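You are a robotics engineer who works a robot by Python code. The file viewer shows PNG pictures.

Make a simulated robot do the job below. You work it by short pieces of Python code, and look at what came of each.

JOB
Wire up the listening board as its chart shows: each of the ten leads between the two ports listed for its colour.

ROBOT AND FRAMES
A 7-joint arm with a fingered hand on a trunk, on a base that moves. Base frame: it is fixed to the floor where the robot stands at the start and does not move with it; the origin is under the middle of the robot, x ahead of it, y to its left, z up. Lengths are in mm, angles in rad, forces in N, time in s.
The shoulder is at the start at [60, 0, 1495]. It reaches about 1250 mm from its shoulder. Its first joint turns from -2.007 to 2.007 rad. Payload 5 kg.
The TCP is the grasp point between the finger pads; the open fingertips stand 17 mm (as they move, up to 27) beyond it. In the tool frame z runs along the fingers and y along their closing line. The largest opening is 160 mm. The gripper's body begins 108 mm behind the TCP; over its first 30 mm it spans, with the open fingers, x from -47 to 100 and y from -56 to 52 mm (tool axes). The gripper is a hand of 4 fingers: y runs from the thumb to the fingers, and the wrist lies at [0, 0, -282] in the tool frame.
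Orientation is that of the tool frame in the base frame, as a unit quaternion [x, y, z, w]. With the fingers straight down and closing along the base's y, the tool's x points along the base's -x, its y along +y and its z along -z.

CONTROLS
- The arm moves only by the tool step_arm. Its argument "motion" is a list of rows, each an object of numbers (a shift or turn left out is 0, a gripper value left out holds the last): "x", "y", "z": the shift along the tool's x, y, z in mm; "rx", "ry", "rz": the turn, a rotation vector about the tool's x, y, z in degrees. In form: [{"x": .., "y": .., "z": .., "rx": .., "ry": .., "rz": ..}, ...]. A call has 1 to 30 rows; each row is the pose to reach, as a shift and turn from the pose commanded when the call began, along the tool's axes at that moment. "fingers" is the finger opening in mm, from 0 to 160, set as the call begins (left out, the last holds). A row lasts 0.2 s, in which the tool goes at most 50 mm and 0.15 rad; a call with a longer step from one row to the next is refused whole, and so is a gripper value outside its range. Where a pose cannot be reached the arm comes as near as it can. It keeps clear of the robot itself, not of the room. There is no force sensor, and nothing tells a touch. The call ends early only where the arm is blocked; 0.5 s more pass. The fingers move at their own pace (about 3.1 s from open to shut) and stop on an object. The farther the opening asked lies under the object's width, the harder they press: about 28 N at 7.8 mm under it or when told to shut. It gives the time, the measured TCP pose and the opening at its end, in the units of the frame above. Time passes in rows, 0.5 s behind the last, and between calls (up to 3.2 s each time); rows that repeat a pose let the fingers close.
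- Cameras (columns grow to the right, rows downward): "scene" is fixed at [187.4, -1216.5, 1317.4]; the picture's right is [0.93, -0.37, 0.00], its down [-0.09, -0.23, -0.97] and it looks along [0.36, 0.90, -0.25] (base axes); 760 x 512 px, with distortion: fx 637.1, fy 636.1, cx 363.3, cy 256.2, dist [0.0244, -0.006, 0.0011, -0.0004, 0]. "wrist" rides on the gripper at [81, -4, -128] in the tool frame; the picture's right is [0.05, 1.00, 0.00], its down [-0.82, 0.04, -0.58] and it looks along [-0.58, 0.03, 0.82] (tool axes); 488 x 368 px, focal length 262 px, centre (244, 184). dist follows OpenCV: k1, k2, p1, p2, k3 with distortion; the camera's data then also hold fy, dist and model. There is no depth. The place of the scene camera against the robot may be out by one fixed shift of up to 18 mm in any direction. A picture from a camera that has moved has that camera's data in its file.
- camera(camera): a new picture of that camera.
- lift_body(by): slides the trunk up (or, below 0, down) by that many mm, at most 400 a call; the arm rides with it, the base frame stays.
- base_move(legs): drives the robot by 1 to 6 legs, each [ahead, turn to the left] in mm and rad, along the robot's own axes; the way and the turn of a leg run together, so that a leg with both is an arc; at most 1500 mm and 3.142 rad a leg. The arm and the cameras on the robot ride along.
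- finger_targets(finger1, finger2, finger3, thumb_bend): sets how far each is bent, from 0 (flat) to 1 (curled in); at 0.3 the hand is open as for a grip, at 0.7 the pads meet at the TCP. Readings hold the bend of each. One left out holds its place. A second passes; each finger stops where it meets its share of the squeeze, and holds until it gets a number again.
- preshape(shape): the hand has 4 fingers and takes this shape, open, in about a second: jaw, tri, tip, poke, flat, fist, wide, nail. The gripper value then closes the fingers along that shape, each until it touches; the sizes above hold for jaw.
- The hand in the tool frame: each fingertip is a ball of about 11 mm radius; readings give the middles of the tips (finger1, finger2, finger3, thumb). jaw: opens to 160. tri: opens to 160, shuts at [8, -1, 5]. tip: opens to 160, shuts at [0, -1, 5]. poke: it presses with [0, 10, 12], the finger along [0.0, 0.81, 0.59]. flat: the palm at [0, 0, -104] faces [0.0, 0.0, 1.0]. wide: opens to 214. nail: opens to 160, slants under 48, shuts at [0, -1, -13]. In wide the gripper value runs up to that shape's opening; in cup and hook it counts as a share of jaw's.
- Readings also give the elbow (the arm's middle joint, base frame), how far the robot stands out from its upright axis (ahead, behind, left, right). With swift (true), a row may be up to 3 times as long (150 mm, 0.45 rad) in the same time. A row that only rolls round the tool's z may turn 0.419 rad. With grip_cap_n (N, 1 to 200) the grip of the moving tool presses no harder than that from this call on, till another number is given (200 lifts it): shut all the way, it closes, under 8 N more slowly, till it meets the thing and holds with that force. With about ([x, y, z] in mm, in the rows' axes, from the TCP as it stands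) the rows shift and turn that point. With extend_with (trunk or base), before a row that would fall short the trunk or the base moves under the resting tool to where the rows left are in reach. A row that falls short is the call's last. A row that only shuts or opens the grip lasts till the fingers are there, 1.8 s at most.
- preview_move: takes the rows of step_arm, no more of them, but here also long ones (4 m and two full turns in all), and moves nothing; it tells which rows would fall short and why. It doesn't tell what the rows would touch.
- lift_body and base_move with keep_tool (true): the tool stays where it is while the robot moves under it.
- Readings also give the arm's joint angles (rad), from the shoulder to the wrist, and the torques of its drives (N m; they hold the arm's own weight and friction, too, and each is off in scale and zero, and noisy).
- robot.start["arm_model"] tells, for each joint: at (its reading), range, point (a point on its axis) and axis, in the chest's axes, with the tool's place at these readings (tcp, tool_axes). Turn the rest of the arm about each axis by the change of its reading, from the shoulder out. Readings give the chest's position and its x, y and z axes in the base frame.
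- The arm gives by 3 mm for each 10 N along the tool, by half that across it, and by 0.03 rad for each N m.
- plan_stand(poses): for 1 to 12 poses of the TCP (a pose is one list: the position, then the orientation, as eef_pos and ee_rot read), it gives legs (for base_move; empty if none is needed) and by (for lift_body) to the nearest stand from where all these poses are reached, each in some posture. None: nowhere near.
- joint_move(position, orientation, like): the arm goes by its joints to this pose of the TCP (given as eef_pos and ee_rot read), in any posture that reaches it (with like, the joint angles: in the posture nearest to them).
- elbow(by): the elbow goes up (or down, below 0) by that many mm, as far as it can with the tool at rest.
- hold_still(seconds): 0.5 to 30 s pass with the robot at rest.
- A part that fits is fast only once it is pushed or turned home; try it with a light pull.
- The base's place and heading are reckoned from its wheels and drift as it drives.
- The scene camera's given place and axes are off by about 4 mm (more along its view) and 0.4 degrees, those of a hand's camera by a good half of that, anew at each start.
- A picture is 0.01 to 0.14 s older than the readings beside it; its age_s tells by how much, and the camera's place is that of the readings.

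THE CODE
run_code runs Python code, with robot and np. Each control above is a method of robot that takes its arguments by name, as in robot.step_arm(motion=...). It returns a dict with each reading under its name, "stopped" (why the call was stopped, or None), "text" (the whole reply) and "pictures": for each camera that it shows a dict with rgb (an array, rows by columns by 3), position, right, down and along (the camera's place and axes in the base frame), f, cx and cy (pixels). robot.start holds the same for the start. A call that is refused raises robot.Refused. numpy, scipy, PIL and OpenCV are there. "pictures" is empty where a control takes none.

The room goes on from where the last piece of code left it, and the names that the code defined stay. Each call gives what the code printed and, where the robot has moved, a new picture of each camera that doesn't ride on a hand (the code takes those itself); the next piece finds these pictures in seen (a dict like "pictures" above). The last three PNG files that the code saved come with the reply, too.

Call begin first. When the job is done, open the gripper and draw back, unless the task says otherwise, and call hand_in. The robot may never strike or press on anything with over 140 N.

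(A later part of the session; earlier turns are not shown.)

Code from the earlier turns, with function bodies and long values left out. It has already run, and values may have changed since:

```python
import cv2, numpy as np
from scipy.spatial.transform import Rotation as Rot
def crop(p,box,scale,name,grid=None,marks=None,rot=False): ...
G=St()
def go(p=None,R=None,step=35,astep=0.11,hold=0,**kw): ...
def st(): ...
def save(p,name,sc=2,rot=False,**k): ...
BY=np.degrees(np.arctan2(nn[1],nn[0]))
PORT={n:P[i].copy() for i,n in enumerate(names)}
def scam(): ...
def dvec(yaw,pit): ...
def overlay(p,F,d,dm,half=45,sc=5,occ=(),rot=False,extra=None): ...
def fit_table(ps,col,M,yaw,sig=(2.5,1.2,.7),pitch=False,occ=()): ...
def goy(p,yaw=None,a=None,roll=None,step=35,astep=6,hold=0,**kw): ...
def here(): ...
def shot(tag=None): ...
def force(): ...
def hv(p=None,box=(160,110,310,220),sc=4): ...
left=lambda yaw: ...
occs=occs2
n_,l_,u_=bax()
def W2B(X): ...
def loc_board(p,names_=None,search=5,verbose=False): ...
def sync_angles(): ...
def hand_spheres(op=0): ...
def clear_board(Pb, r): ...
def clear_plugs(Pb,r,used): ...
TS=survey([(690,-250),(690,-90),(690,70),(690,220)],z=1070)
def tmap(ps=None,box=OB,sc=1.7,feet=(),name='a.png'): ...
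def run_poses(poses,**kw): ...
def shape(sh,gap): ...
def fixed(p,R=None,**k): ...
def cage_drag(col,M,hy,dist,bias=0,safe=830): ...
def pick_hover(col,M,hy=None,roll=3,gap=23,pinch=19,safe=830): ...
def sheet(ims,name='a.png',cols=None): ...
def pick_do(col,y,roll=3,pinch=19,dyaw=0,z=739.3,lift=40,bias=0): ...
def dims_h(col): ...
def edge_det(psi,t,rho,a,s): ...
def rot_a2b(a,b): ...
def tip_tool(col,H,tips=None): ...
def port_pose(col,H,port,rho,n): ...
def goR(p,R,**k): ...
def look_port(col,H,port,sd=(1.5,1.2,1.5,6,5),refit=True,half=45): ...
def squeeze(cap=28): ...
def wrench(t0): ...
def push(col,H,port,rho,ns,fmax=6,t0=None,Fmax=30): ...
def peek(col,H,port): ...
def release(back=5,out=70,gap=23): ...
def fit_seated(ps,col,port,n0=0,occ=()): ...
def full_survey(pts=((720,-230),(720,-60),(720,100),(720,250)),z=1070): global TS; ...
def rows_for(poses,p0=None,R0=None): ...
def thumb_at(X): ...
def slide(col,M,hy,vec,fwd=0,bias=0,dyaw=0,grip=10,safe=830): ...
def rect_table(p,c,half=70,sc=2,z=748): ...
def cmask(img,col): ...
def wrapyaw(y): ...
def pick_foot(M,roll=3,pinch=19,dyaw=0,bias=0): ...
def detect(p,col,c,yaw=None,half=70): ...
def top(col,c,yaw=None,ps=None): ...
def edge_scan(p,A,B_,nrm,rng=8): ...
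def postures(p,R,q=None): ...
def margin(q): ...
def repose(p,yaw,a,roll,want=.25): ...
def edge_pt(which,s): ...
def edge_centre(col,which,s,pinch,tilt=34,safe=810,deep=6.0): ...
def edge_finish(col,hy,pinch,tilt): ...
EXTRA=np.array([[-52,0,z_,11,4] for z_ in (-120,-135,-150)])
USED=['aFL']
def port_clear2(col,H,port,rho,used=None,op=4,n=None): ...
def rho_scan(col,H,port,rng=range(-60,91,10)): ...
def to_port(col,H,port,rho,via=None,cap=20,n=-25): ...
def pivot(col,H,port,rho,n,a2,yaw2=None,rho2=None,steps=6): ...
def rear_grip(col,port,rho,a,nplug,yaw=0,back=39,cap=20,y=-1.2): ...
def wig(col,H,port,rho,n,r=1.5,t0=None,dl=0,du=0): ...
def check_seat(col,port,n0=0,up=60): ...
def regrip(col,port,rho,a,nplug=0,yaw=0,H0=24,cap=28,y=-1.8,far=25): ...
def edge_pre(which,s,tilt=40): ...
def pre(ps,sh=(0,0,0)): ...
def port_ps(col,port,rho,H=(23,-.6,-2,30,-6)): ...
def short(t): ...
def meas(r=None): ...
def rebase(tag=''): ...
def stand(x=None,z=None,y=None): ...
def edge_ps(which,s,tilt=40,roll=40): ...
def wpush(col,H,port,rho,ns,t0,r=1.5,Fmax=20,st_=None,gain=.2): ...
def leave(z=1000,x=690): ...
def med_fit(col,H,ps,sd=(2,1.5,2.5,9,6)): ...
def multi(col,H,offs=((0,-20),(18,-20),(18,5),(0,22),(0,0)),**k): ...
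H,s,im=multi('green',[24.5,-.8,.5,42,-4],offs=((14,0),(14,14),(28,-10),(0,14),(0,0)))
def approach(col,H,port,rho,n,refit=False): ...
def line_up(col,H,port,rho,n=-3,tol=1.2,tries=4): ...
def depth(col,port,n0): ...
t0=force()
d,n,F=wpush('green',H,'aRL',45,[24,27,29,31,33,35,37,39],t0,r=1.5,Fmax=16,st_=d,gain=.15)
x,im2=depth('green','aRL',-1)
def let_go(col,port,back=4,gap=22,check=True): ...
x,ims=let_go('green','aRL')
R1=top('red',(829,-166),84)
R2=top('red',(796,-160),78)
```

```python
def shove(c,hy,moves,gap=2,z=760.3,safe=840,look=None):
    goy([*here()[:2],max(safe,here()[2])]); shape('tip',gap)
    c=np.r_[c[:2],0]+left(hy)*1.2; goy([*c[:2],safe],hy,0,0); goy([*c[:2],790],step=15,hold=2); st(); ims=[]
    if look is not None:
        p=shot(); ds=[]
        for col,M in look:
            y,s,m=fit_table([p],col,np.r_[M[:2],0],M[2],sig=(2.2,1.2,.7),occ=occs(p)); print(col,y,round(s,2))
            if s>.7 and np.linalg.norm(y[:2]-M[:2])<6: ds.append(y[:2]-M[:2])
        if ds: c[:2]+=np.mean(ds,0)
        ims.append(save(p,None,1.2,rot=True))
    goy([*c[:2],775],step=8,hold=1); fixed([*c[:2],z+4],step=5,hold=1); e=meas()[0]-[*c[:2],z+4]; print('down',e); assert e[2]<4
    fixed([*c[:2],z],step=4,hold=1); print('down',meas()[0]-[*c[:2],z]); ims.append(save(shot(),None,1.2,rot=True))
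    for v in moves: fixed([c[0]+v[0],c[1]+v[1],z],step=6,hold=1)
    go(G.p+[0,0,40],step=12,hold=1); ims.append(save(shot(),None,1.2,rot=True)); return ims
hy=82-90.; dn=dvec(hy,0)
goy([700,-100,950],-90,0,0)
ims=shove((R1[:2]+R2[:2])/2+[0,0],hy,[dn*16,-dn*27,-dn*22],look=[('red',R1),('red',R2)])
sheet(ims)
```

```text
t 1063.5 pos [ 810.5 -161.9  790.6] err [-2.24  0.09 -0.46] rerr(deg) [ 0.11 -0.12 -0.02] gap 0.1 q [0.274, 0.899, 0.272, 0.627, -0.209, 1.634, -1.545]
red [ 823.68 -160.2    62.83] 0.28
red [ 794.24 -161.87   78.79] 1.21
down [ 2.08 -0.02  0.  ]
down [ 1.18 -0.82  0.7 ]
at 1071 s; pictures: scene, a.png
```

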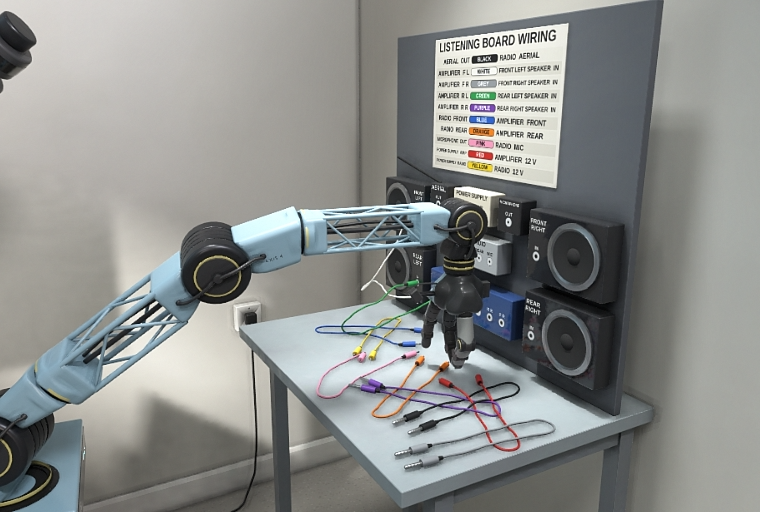

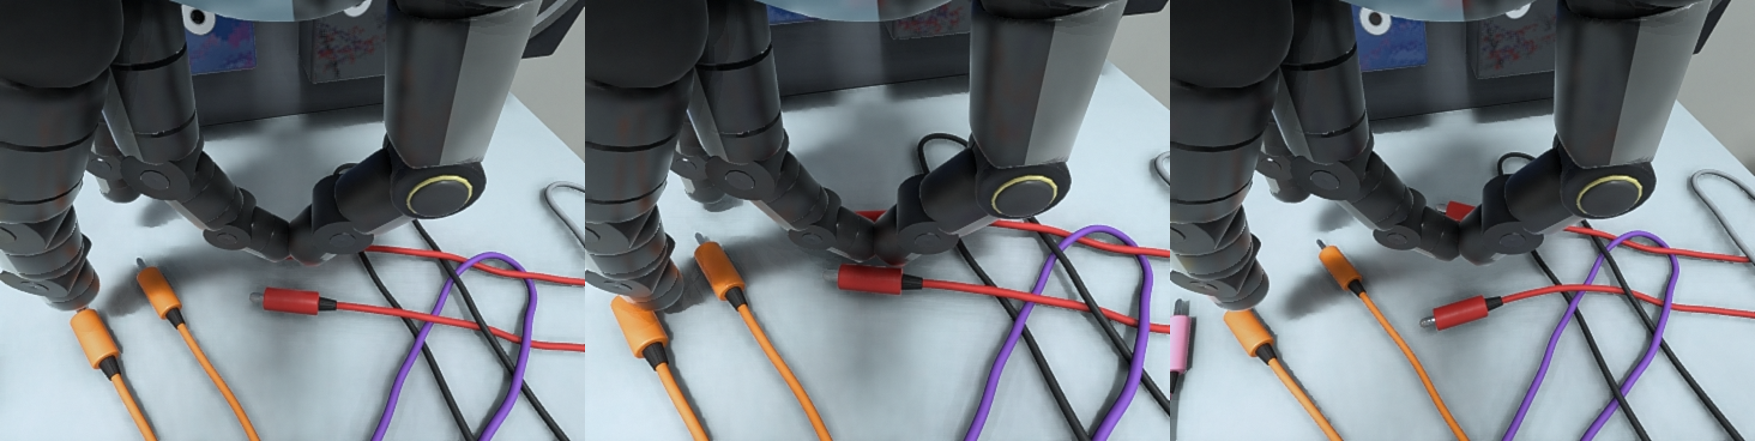

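```python
goy([740,-150,900],step=25)
full_survey(pts=((730,-170),)); R2=top('red',(765,-165),100); R1=top('red',(845,-168),75)
tmap(box=(570,-400,920,0),sc=2.5,feet=[pick_foot(R2,pinch=22)])
```

```text
red [ 769.71 -162.16 -260.62] 1.32
red [ 840.31 -174.18   65.95] 1.53
at 1082 s; pictures: scene, a.png
```

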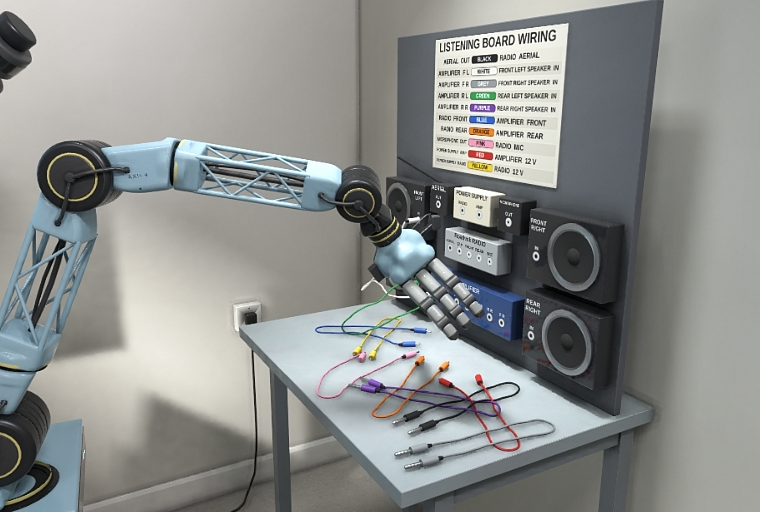

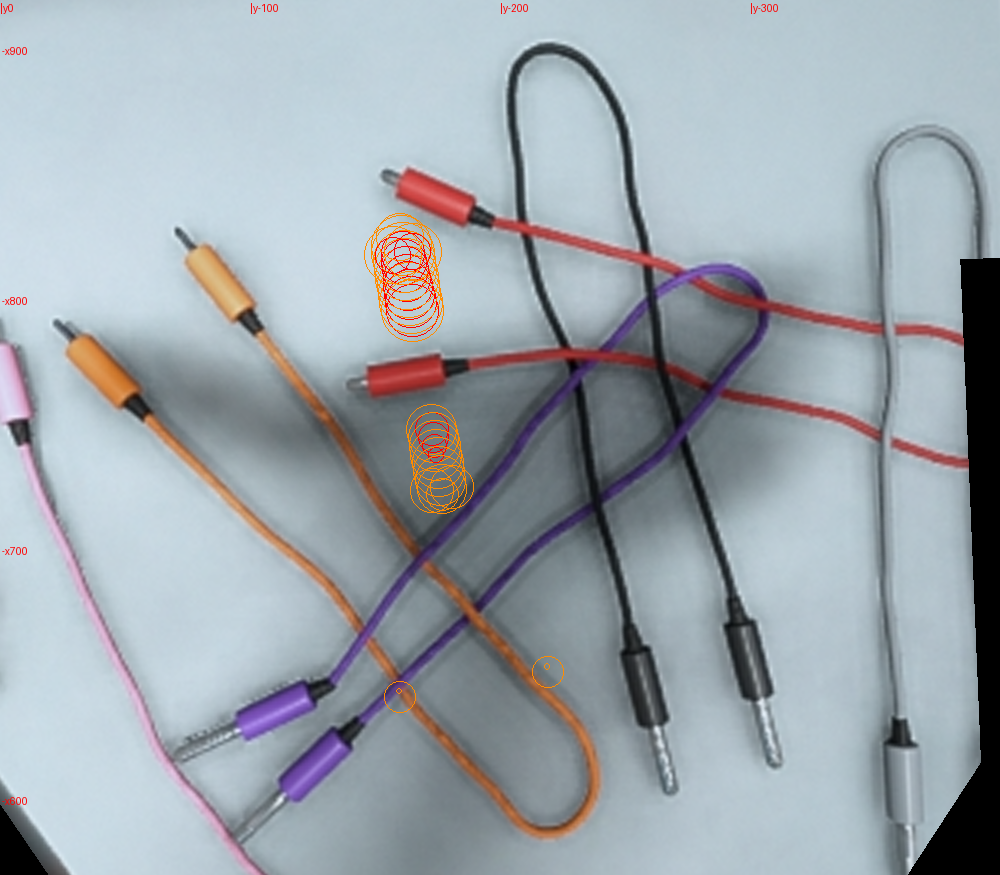

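```python
goy([740,-165,900],-200,0,3); shape('nail',23)
y,s,im,p=pick_hover('red',R2,hy=-256,pinch=22); st()
assert s>.7
h,s,im2=pick_do('red',y,pinch=22,dyaw=3)
sheet([im,im2,save(shot(),None,1.3,rot=True)])
```

```text
hover red [ 769.12 -159.56 -260.71] 0.97 moved [-0.59  2.6 ]
t 1093.4 pos [ 769.4 -169.9  765.2] err [-0.01 -1.05 -1.98] rerr(deg) [-0.1  -0.24 -0.35] gap 23.4 q [0.007, 0.81, -0.447, 0.885, 0.291, 1.541, 2.555]
down [-0.38  0.77  1.4 ] [  0.01 -43.37  -4.83 -18.68  -0.3    0.22   0.14]
nail gap 7.1 bend [0.15, 0.74, 0.27, 0.59] tips [[29.9, 106.2, -1.1], [0.3, 12.8, -11.7], [-29.7, 95.1, 3.5], [-0.3, -18.2, -13.7]]
inhand [-10.51  -1.47  -0.54  -3.44  -1.99] 1.45
at 1103 s; pictures: scene, a.png
```

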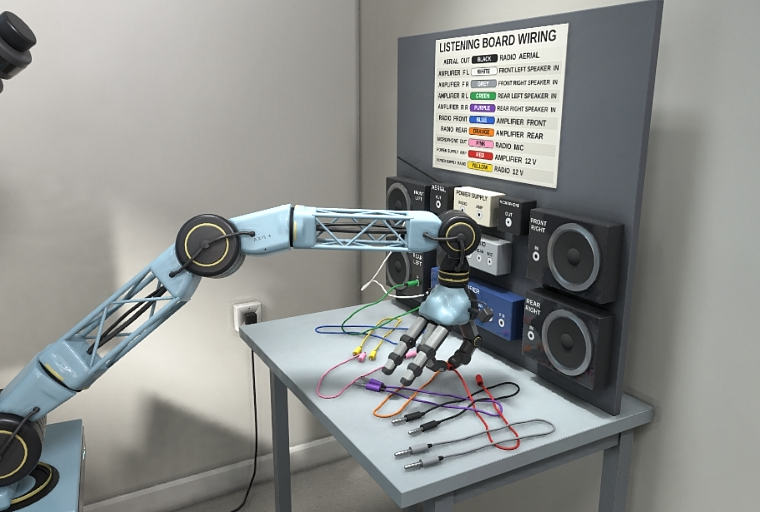

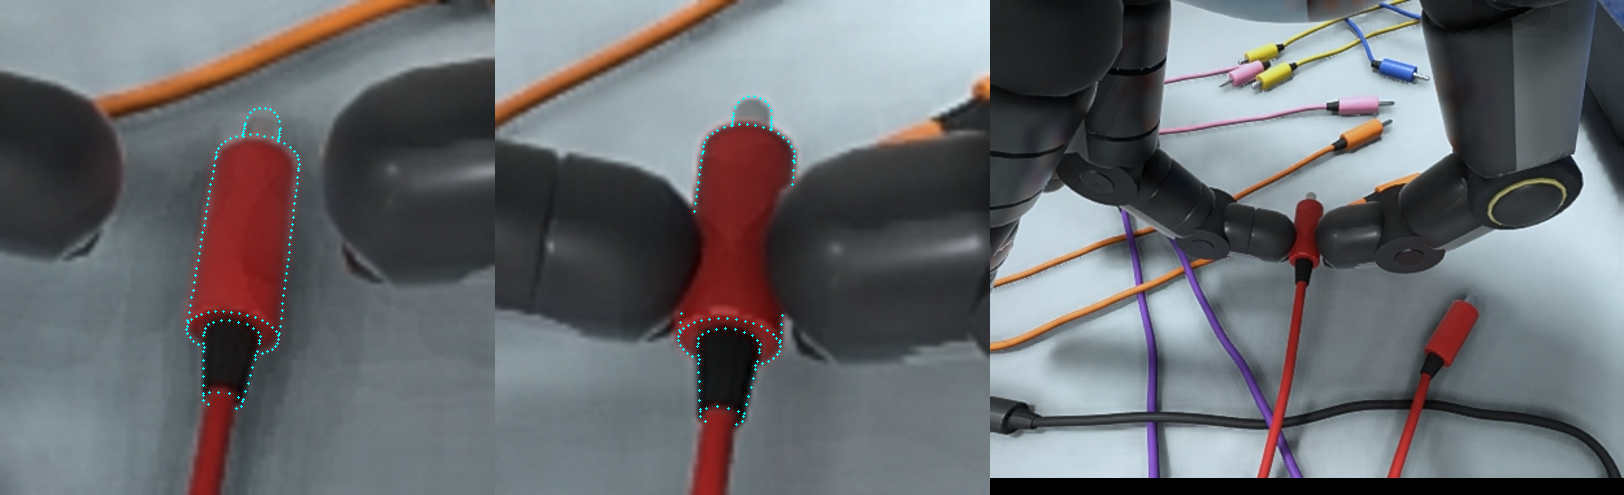

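```python
goy([680,-175,800],-200,0,3,step=10,astep=5); goy([570,-190,800],-110,0,8,step=10,astep=5); st()
for dz in (-50,0): print(dz,[(s_,short(pre(edge_ps('F',s_,42),(0,0,-dz)))) for s_ in (-60,-100,-140,-180,-220)])
sheet([save(shot(),None,1.3,rot=True),crop(scam(),(300,320,600,500),3,None)])
```

```text
t 1110.2 pos [ 569.2 -188.9  799.4] err [-1.05  1.12 -1.83] rerr(deg) [-0.1  -0.22 -0.17] gap 129.7 q [0.267, 0.232, -0.033, 1.695, 0.0, 1.073, 0.052]
-50 [(-60, 'ok'), (-100, 'ok'), (-140, 'ok'), (-180, 'ok'), (-220, 'ok')]
0 [(-60, '15B'), (-100, 'ok'), (-140, '15,16,17,18,19P'), (-180, '16,17,18,19P'), (-220, 'ok')]
at 1111 s; pictures: scene, a.png
```

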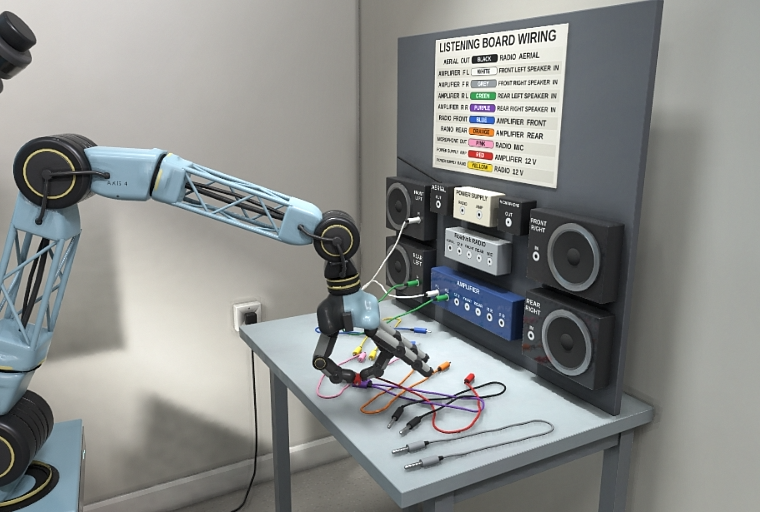

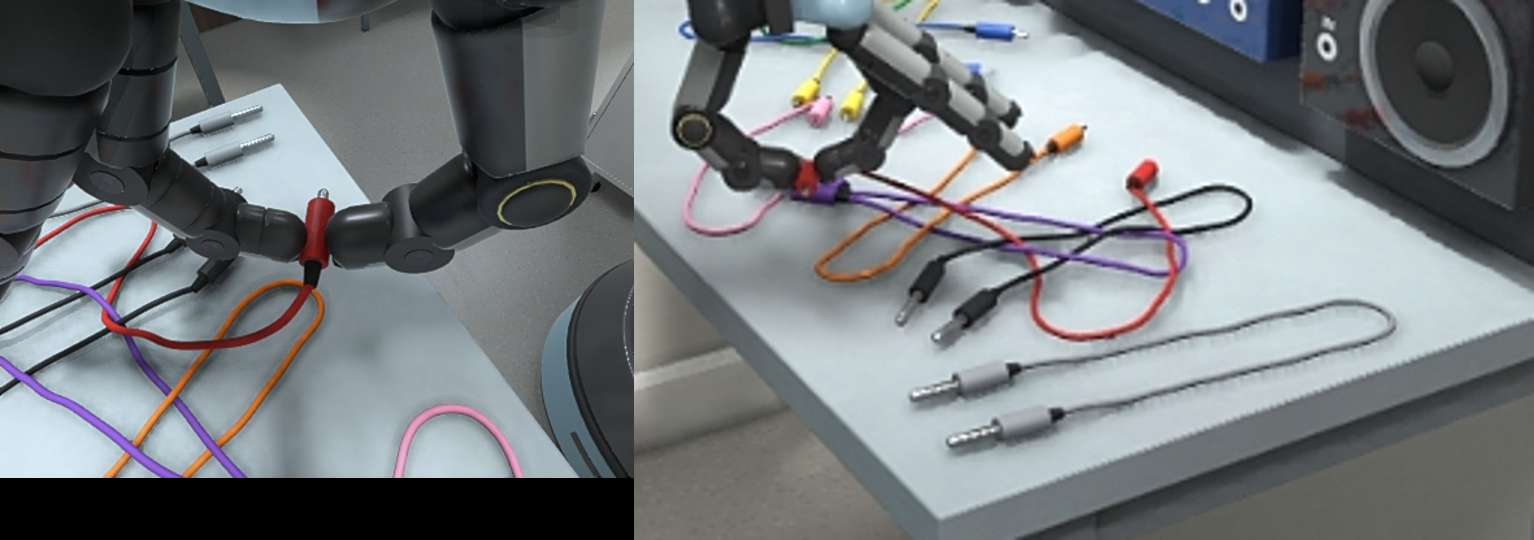

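```python
stand(z=675); r=pre(edge_ps('F',-160,41)); print(r); assert r=='ok'
H,ims=edge_centre('red','F',-160,23,tilt=41,safe=800)
rho_scan('red',H,'a12',range(20,71,5))
sheet(ims)
```

```text
trunk kept to [ 0.1 -0.1  0.8] [-0.15 -0.13 -0.33] [-102.6, -1.0, 0.001] 676.4 None
ok
t 1115.5 pos [ 502.  -209.6  753. ] err [-0.23  2.15 -2.59] rerr(deg) [ 0.23  0.16 -0.24] gap 129.3 q [0.443, -0.045, -0.113, 2.176, 0.798, 0.586, -1.253]
edge scan [2.2 1.  1.2 0.6 0.4 1.  1.2 1.2 0.4]
press -3.7385777777530964
eased -1.6212014430641624 11.5
gap 7.9
inhand [26.08 -0.49  0.84 20.07 -6.74] 1.0 | alt [(np.float64(1.0), [26.0, -0.4, 1.0, 21.7, -5.5])]
[(20, (2.7, 4, -1.3, 1)), (25, (2.7, 4, 1.8, 1)), (30, (2.7, 4, 4.5, 1)), (35, (2.7, 4, 7.2, 1)), (40, (4.1, 4, 9.7, 1)), (45, (4.5, 3, 11.9, 1)), (50, (3.9, 3, 13.8, 1)), (55, (3.9, 3, 15.5, 1)), (60, (3.2, 4, 17.1, 1)), (65, (2.7, 4, 18.6, 1)), (70, (2.7, 4, 20.0, 1))]
at 1130 s; pictures: scene, a.png
```

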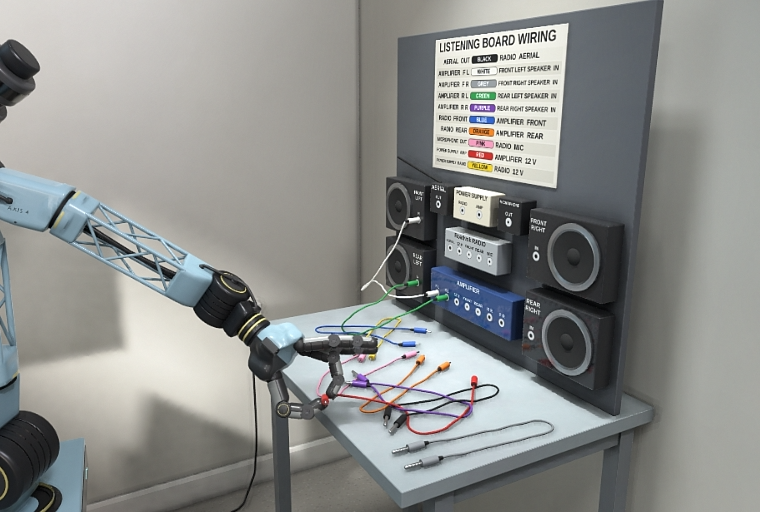

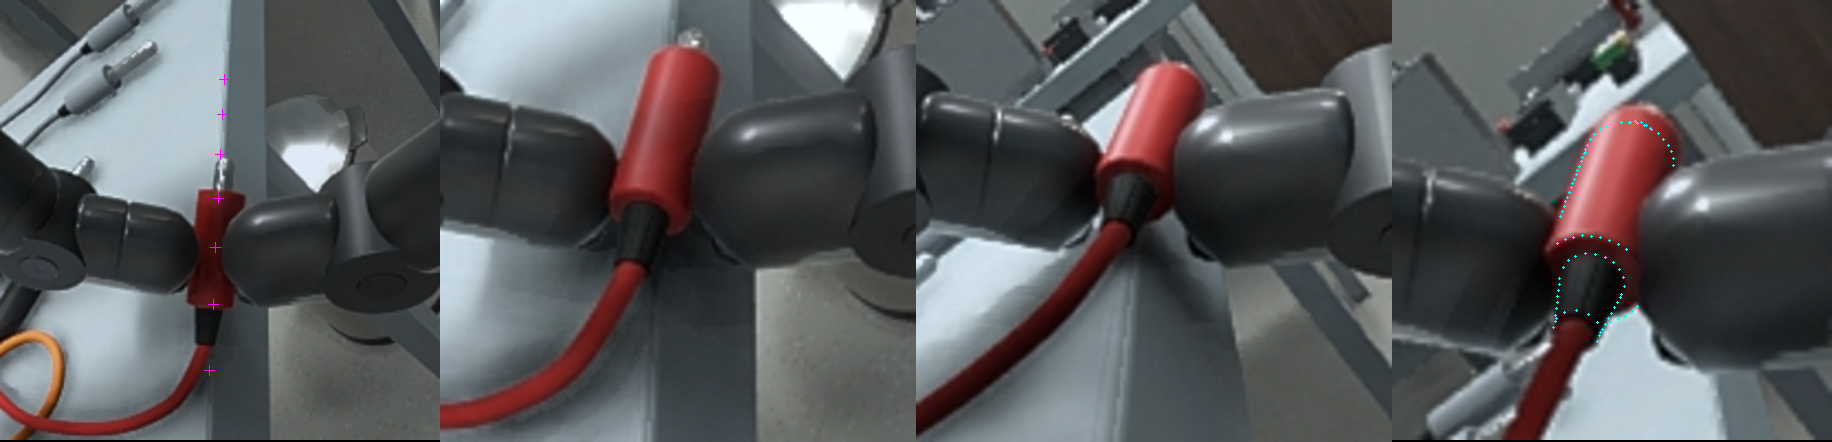

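```python
H=np.array([26,-.5,.8,15,-6.5])
goy(here()+[40,0,30],a=20,roll=15,step=12,astep=4)
goy([620,-150,840],-45,20,20,step=15,astep=5); goy([740,-40,860],BY,22,40,step=15,astep=5); squeeze(20)
T_,R=port_pose('red',[26,-.5,.8,24,-6.5],'a12',45,-45); goR(T_,R,step=12,hold=2); st()
H,s,im=multi('red',H,offs=((0,14),(16,14),(30,0),(16,-12),(0,0)))
sheet([im,save(shot(),None,1.3,rot=True)])
```

```text
gap 6.3
fingers gap 130.7 bend [0.0, 0.74, 0.0, 0.86] tips [[29.5, 126.4, -17.2], [-0.1, 13.3, -12.5], [-29.7, 126.3, -17.4], [0.4, -15.1, -14.3]]
t 1143.8 pos [830.7  34.8 837.9] err [ 0.08 -0.92 -0.43] rerr(deg) [-0.01 -0.01 -0.56] gap 130.7 q [0.386, 0.675, 0.33, 1.082, 0.717, 1.208, -1.958]
inhand [26.88 -0.34  0.09 14.54 -3.76] 1.01 | alt []
at 1151 s; pictures: scene, a.png
```

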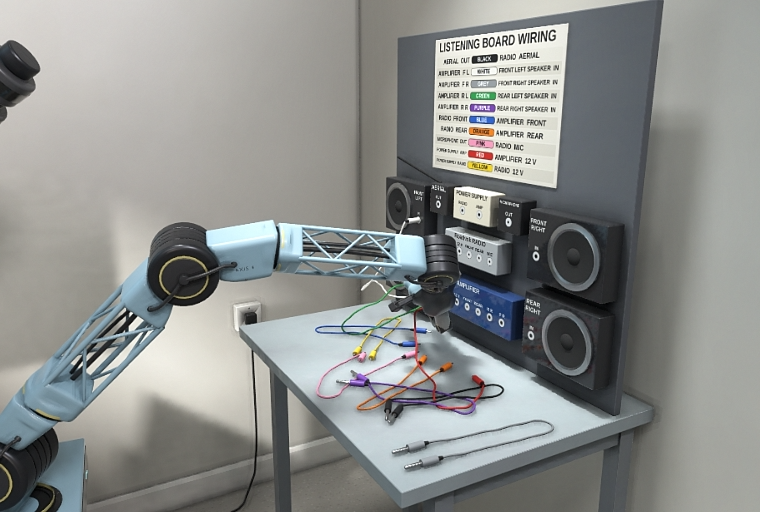

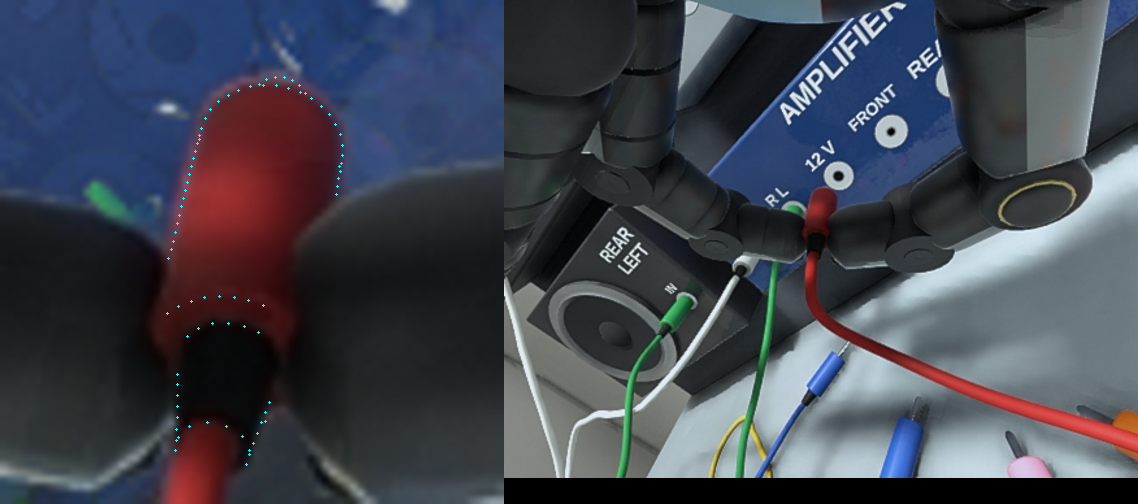

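```python
def pose2(col,H,port,rho,n,av,yv):
    hv_=np.array(H,float); hv_[3]=av; hv_[4]=yv; _,R=port_pose(col,hv_,port,rho,n); tp,dt=tip_tool(col,H); return PORT[port]+n*n_-R.apply(tp),R
def clr(T_,R,used=None,op=4):
    used=USED if used is None else used
    S=np.vstack([hand_spheres(0),hand_spheres(op),EXTRA]); Pb=W2B(T_+R.apply(S[:,:3])); cb=clear_board(Pb,S[:,3]); cp=clear_plugs(Pb,S[:,3],used)
    return round(float(cb.min()),1),int(S[cb.argmin(),4]),round(float(cp.min()),1)
for rho in (35,40,45,50,55):
    print(rho,[(av,yv,clr(*pose2('red',H,'a12',rho,3,av,yv))) for av,yv in ((14.5,-3.8),(17,-4),(19,-5),(21,-5))],[(av,yv,port_clear2('red',[H[0],H[1],H[2],av,yv],'a12',rho)[:3]) for av,yv in ((22,-6),(26,-6))])
```

```text
35 [(14.5, -3.8, (-1.3, 4, 7.9)), (17, -4, (3.8, 4, 6.5)), (19, -5, (8.0, 4, 5.6)), (21, -5, (12.1, 4, 4.4))] [(22, -6, (7.7, 4, 7.1)), (26, -6, (8.8, 0, 7.1))]
40 [(14.5, -3.8, (1.3, 4, 10.2)), (17, -4, (5.9, 4, 8.7)), (19, -5, (9.9, 4, 7.8)), (21, -5, (13.9, 4, 6.5))] [(22, -6, (8.4, 0, 9.5)), (26, -6, (8.8, 0, 9.5))]
45 [(14.5, -3.8, (3.0, 4, 12.3)), (17, -4, (5.4, 3, 10.8)), (19, -5, (8.1, 3, 9.7)), (21, -5, (9.0, 3, 8.5))] [(22, -6, (4.8, 3, 11.7)), (26, -6, (6.7, 3, 11.7))]
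50 [(14.5, -3.8, (2.8, 3, 14.1)), (17, -4, (4.3, 3, 12.6)), (19, -5, (7.2, 3, 11.6)), (21, -5, (8.1, 3, 10.3))] [(22, -6, (4.5, 3, 13.7)), (26, -6, (6.6, 3, 13.7))]
55 [(14.5, -3.8, (2.8, 3, 15.7)), (17, -4, (4.3, 3, 14.2)), (19, -5, (7.2, 3, 13.2)), (21, -5, (8.1, 3, 11.9))] [(22, -6, (4.5, 3, 15.4)), (26, -6, (5.2, 3, 15.5))]
at 1151 s; pictures: none, as the robot has not moved
```

```python
def line_up2(col,H,port,rho,av,yv,n=-3,tol=1.0,tries=5):
    for k in range(tries):
        T_,R=pose2(col,H,port,rho,n if k else n-6,av,yv); goR(T_,R,step=6,astep=.06,hold=2)
        H,tb,im,p=look_port(col,H,port,refit=(k==0),sd=(.7,.5,.7,2,2))
        if k and np.abs(tb[1:]).max()<tol: break
    return H,tb,im
H,tb,im=line_up2('red',H,'a12',42,17,-4); sheet([im,save(shot(),None,1.3,rot=True)])
```

```text
loc 1 [ 0.3  -1.59  0.27] [-0.   -0.   -0.01] rms 0.002
inhand [26.99 -0.33 -0.06 13.86 -2.89] 0.91 | alt []
tip n,l,u [-9.43 -3.54  3.2 ] dir deg [-1.87  3.6 ] hand off [ 0.14 -2.14 -0.87]
loc 1 [ 0.38 -1.13  0.66] [-0.01 -0.01 -0.  ] rms 0.002
tip n,l,u [-3.96  0.34  0.18] dir deg [-1.47  3.28] hand off [-0.8  -1.76 -0.77]
at 1156 s; pictures: scene, a.png
```

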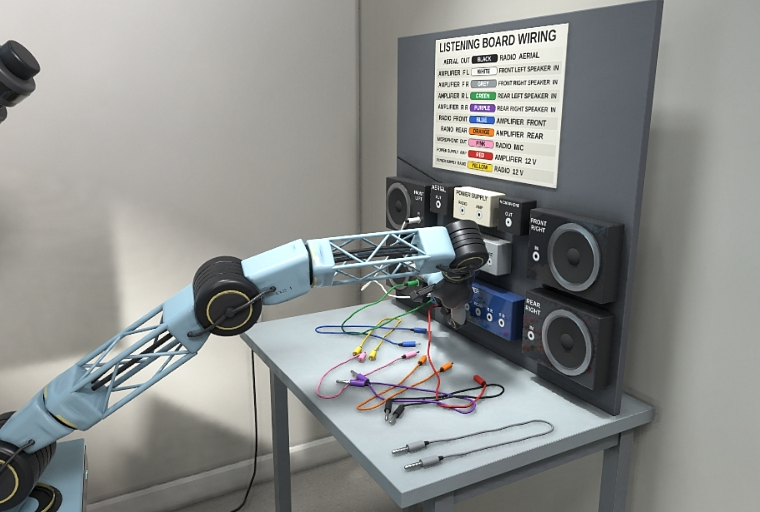

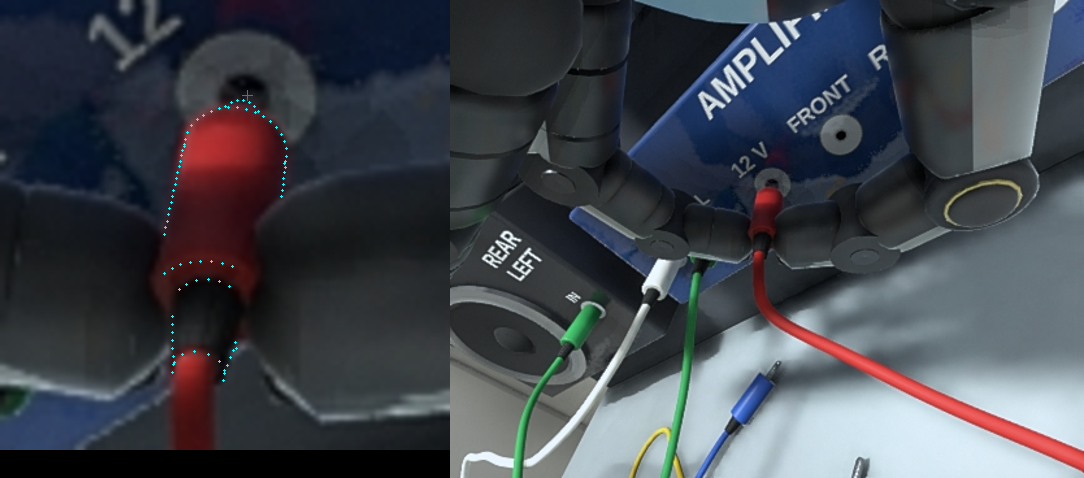

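```python
def wig2(T_,R,r,t0,d=(0,0),tag=''):
    c=T_-G.off+l_*d[0]+u_*d[1]
    ps=[(c+r*(np.cos(t)*u_+np.sin(t)*l_),R) for t in np.arange(6)*np.pi/3] if r else []
    run_poses(ps+[(c,R)]*2); e=np.array([n_,l_,u_])@(meas()[0]-T_); F=wrench(t0); print(tag,'lag',e.round(1),'F',F.round(0)); return e,F
t0=force(); ims=[]
for n,r in ((-1,0),(1,0),(3,.7),(5,.7)):
    e,F=wig2(*pose2('red',H,'a12',42,n,17,-4),r,t0,tag=n); ims.append(hv(box=(195,120,295,230),sc=4))
    if F[0]>7: break
H2,tb,im,p=peek('red',H,'a12'); sheet(ims+[im])
```

```text
-1 lag [0.3 2.  0.1] F [ 1.  0. -1.]
1 lag [-0.4  0.9  0.4] F [ 1.  1. -1.]
3 lag [ 0.1  1.4 -1.1] F [ 0.  1. -2.]
5 lag [-0.1  1.4 -1.1] F [ 6.  1. -1.]
loc 1 [ 0.51 -1.28  1.41] [-0.01 -0.01 -0.  ] rms 0.002
inhand [27.1  -0.23  0.15 14.05 -2.27] 0.92 | alt [(np.float64(0.62), [26.1, -2.4, -0.1, 13.3, 3.4])]
tip n,l,u [5.29 0.47 0.5 ] dir deg [-0.99  3.52] hand off [-0.55 -1.62 -0.43]
at 1160 s; pictures: scene, a.png
```

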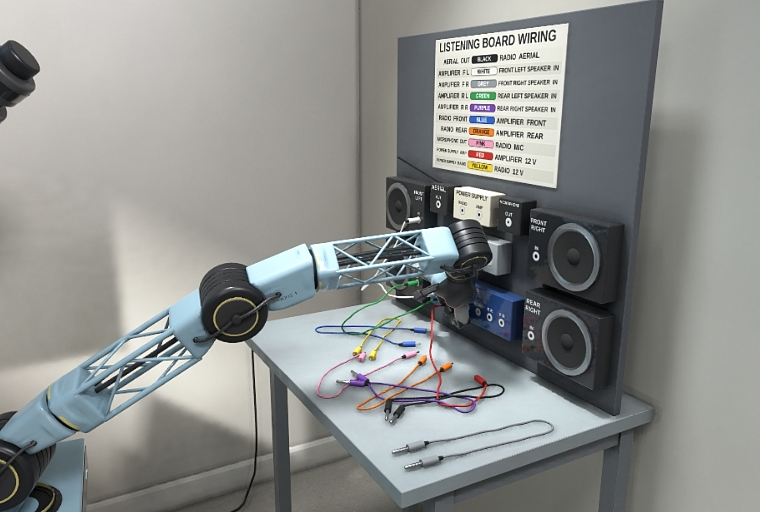

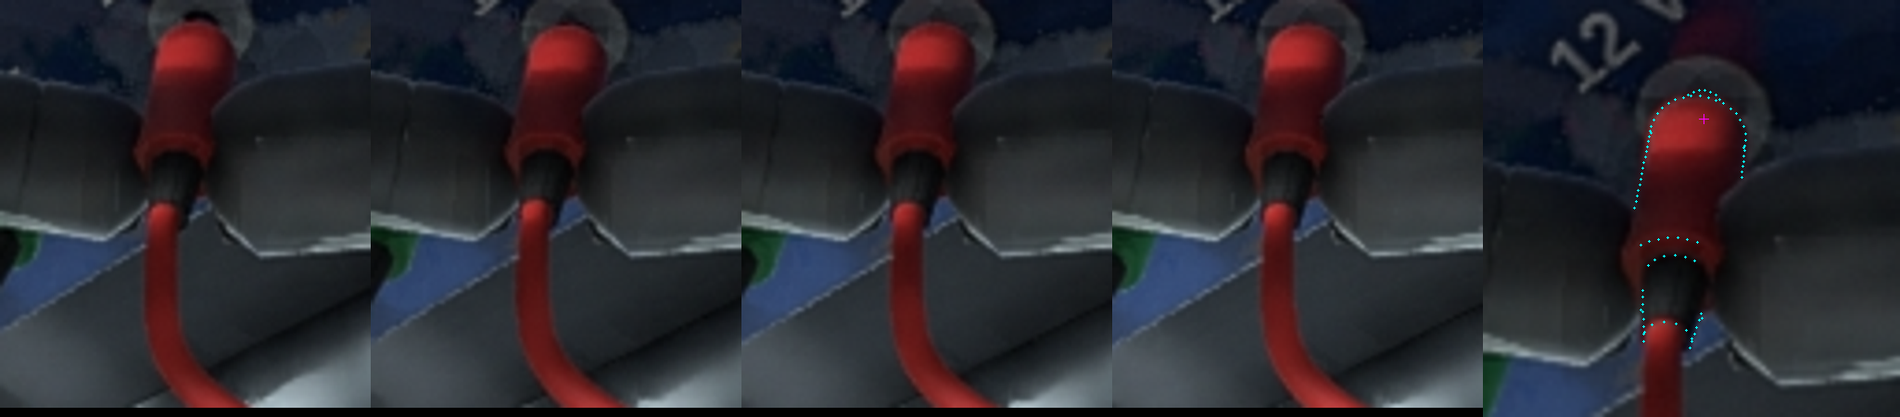

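```python
def swing(col,H,port,rho,n,av,yv,steps=5):
    h=np.array(H,float); h[3]=av; h[4]=yv; T_,R=port_pose(col,h,port,rho,n); tp,dt=tip_tool(col,H); c=tp-dt*(H[0]+dims_h(col)['Lp'])
    P0=G.p+G.R.apply(c); P1=T_-G.off+R.apply(c); rv=(R*G.R.inv()).as_rotvec(); ps=[]
    for t in np.linspace(0,1,steps+1)[1:]:
        Rt=Rot.from_rotvec(rv*t)*G.R; ps.append((P0+(P1-P0)*t-Rt.apply(c),Rt))
    run_poses(ps+[ps[-1]]*2); sync_angles(); return h
h=swing('red',H,'a12',42,5,24,-5); print(wrench(t0)); H2,tb,im,p=peek('red',h,'a12'); ims=[im]
d,n,F=wpush('red',h,'a12',42,[7,9,11],t0,r=1.2,Fmax=13,gain=.1)
x,im2=depth('red','a12',-1); sheet(ims+[im2])
```

```text
[ 5.37 -0.6   1.39]
loc 1 [ 0.02 -0.43 -0.27] [ 0.01  0.   -0.01] rms 0.001
inhand [27.58 -0.06 -0.13 22.61 -3.6 ] 0.86 | alt []
tip n,l,u [5.47 0.96 0.56] dir deg [0.05 1.61] hand off [-1.01 -1.   -1.51]
7 lag [-0.2  1.3  0.6] F [10. -1.  1.]
9 lag [-0.9  0.9 -0.5] F [12. -1.  1.]
11 lag [-0.9  0.4  0.7] F [10. -1.  1.]
depth [ 5.78  0.05  0.19 -2.44  0.07] 0.68
at 1167 s; pictures: scene, a.png
```

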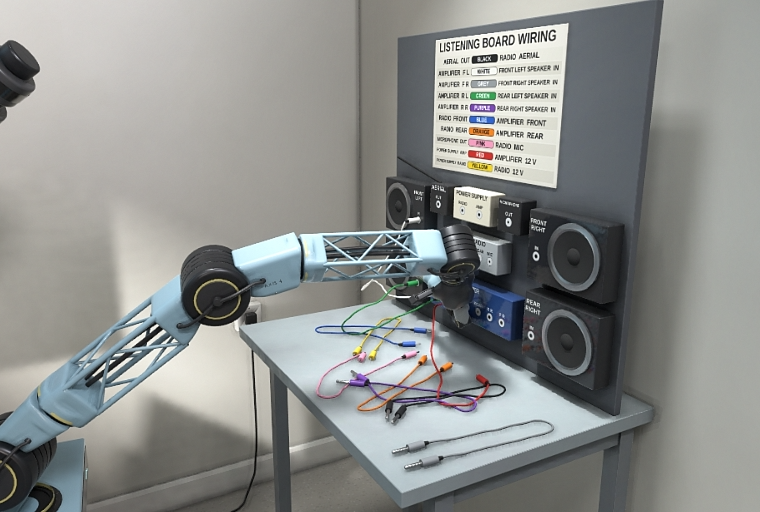

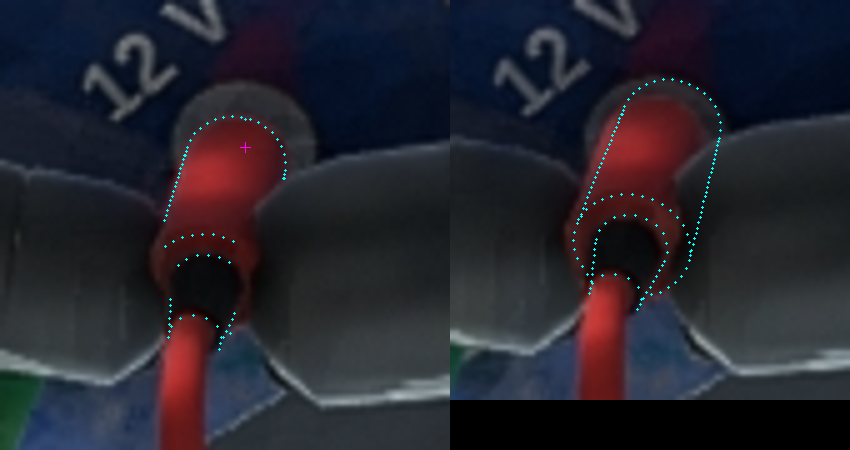

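```python
d,n,F=wpush('red',h,'a12',42,[13,15,17],t0,r=1.2,Fmax=18,st_=d,gain=.1)
H2,tb,im,p=peek('red',H2,'a12')
x,ims=let_go('red','a12',back=3.5); sheet([im]+ims)
```

```text
13 lag [-2.1  0.6 -1. ] F [12.  0.  2.]
15 lag [-3.6  2.1 -1.7] F [17. -1.  2.]
17 lag [-2.1  3.4 -2.3] F [19. -2.  2.]
inhand [26.24  0.42  0.36 23.88 -2.79] 0.93 | alt [(np.float64(0.89), [26.0, 0.3, -0.4, 18.6, -4.2])]
tip n,l,u [13.89  4.78 -0.89] dir deg [1.28 1.52] hand off [-3.21  1.06 -2.35]
loc 2 [ 0.98 -1.43  0.24] [ 0.07  0.02 -0.03] rms 0.008
seat [-0.29  0.19 -0.01  0.36  0.12] 1.09
at 1178 s; pictures: scene, a.png
```

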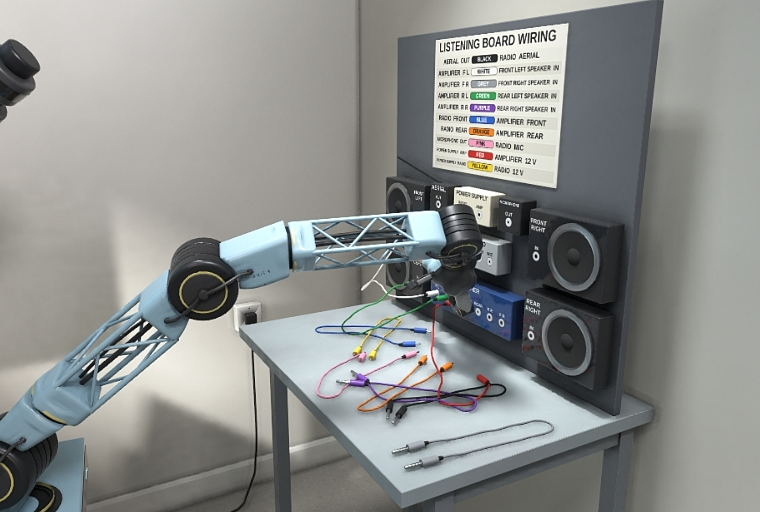

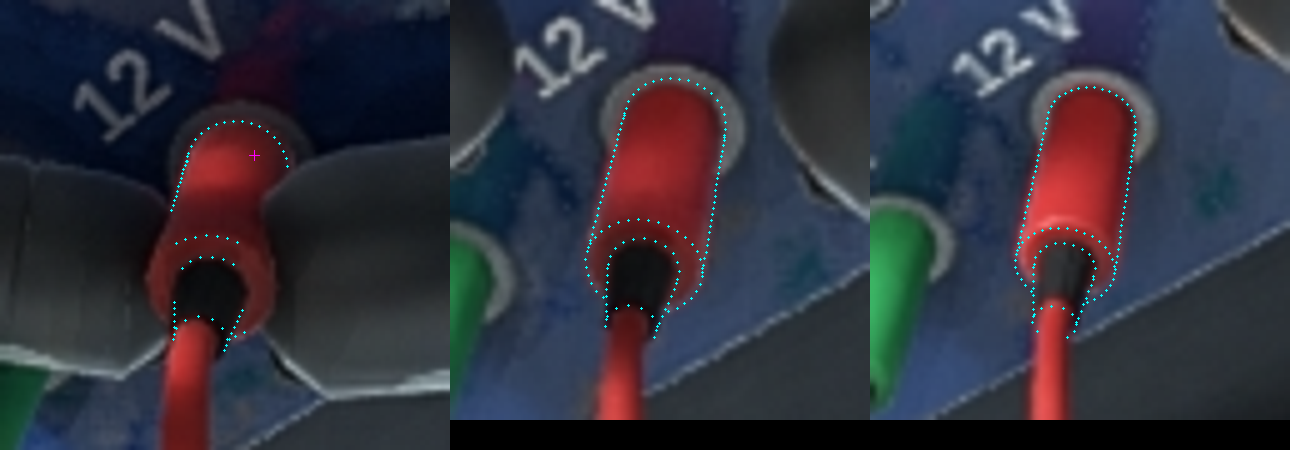

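```python
USED.append('a12'); G.dr=np.array([.4,-1.,0.]); G.off=G.off+[.4,-1,0]
leave(); stand(z=700); full_survey(pts=((690,-200),(690,-40),(690,120)))
B2=top('blue',(793,55),-20); B1=top('blue',(858,127),-40)
tmap(feet=[pick_foot(B2,pinch=21)])
```

```text
trunk kept to [0.8 0.3 0.5] [ 0.35 -0.06 -0.28] [-102.6, -1.0, 0.001] 698.5 None
blue [790.87  55.52 -19.06] 1.59
blue [855.44 125.31 -39.45] 1.61
at 1196 s; pictures: scene, a.png
```

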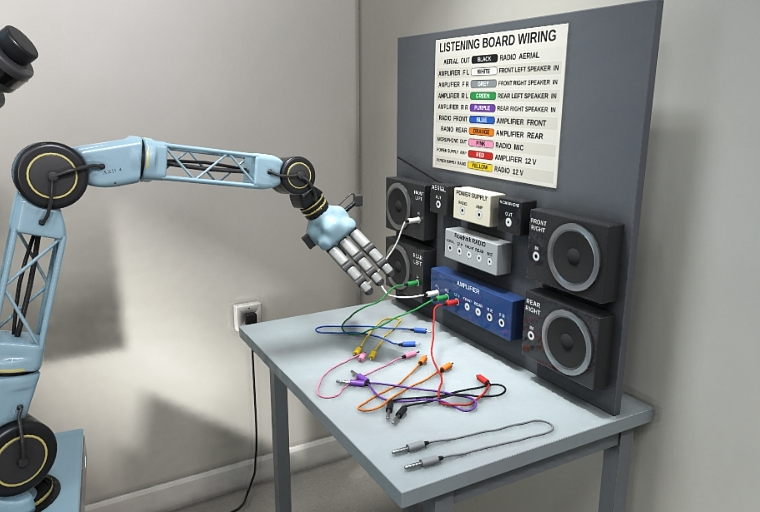

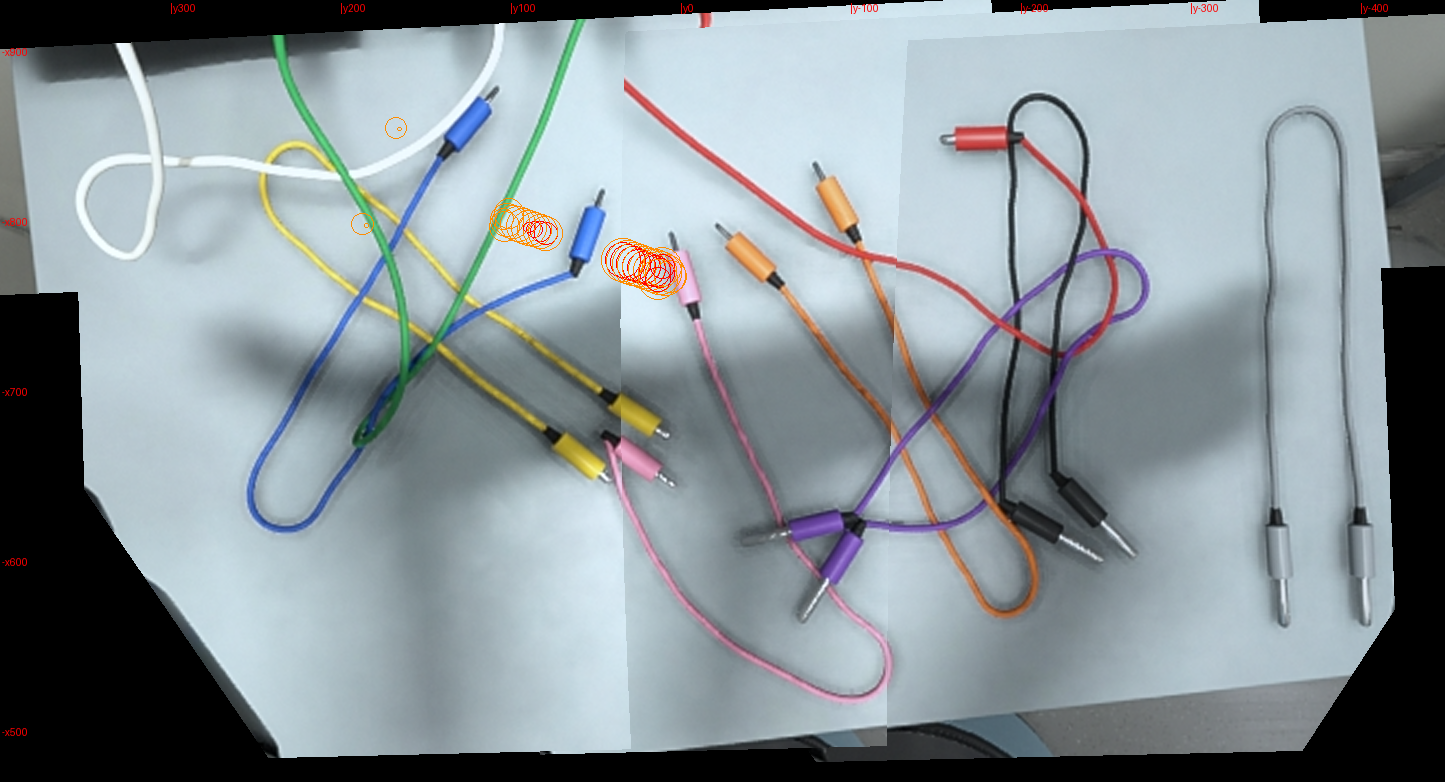

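```python
goy([700,20,950],-60,0,0); shape('tip',21); goy([780,45,900],-19,0,0)
y,ims=cage_drag('blue',B2,-19,17,safe=880)
sheet(ims+[save(shot(),None,1.3,rot=True)])
```

```text
hover blue [791.92  50.39 -15.88] 0.97 moved [ 1.06 -5.12]
hover blue [793.7   63.4   15.57] 1.02 moved [-3.76 -3.06]
at 1220 s; pictures: scene, a.png
```

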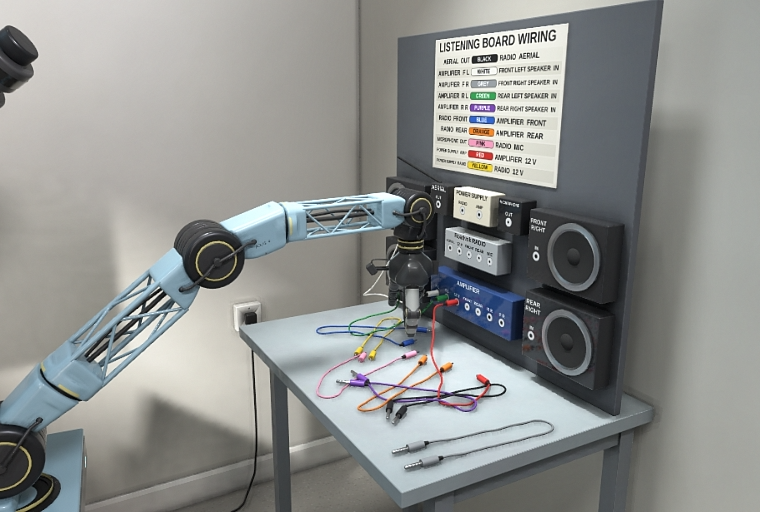

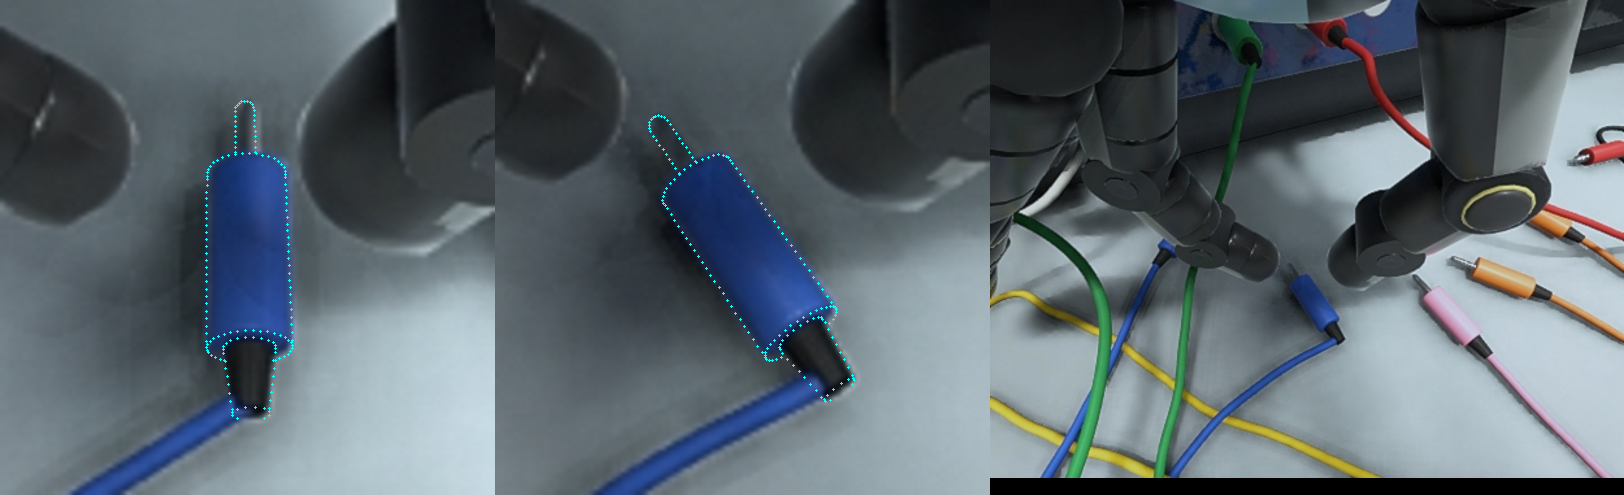

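```python
B2=y
y,s,im,p=pick_hover('blue',B2,pinch=20,safe=815); st()
assert s>.7
h,s,im2=pick_do('blue',y,pinch=20)
sheet([im,im2,save(shot(),None,1.3,rot=True)])
```

```text
hover blue [793.51  63.62  15.41] 0.93 moved [-0.18  0.21]
t 1228.4 pos [788.7  63.2 765.6] err [ 0.69 -2.34 -1.71] rerr(deg) [ 0.37 -0.12 -0.29] gap 23.6 q [0.033, 0.764, 0.211, 0.874, -0.087, 1.517, -1.712]
down [-0.38 -0.24  0.4 ] [ -1.14 -42.96   2.77 -19.58   0.03   0.29   0.01]
nail gap 5.7 bend [0.27, 0.74, 0.19, 0.59] tips [[29.9, 93.6, 3.4], [0.0, 10.6, -12.2], [-30.1, 102.2, 2.6], [-0.1, -16.9, -14.0]]
inhand [-6.98 -2.01 -0.86  0.38 -0.03] 1.1
at 1239 s; pictures: scene, a.png
```

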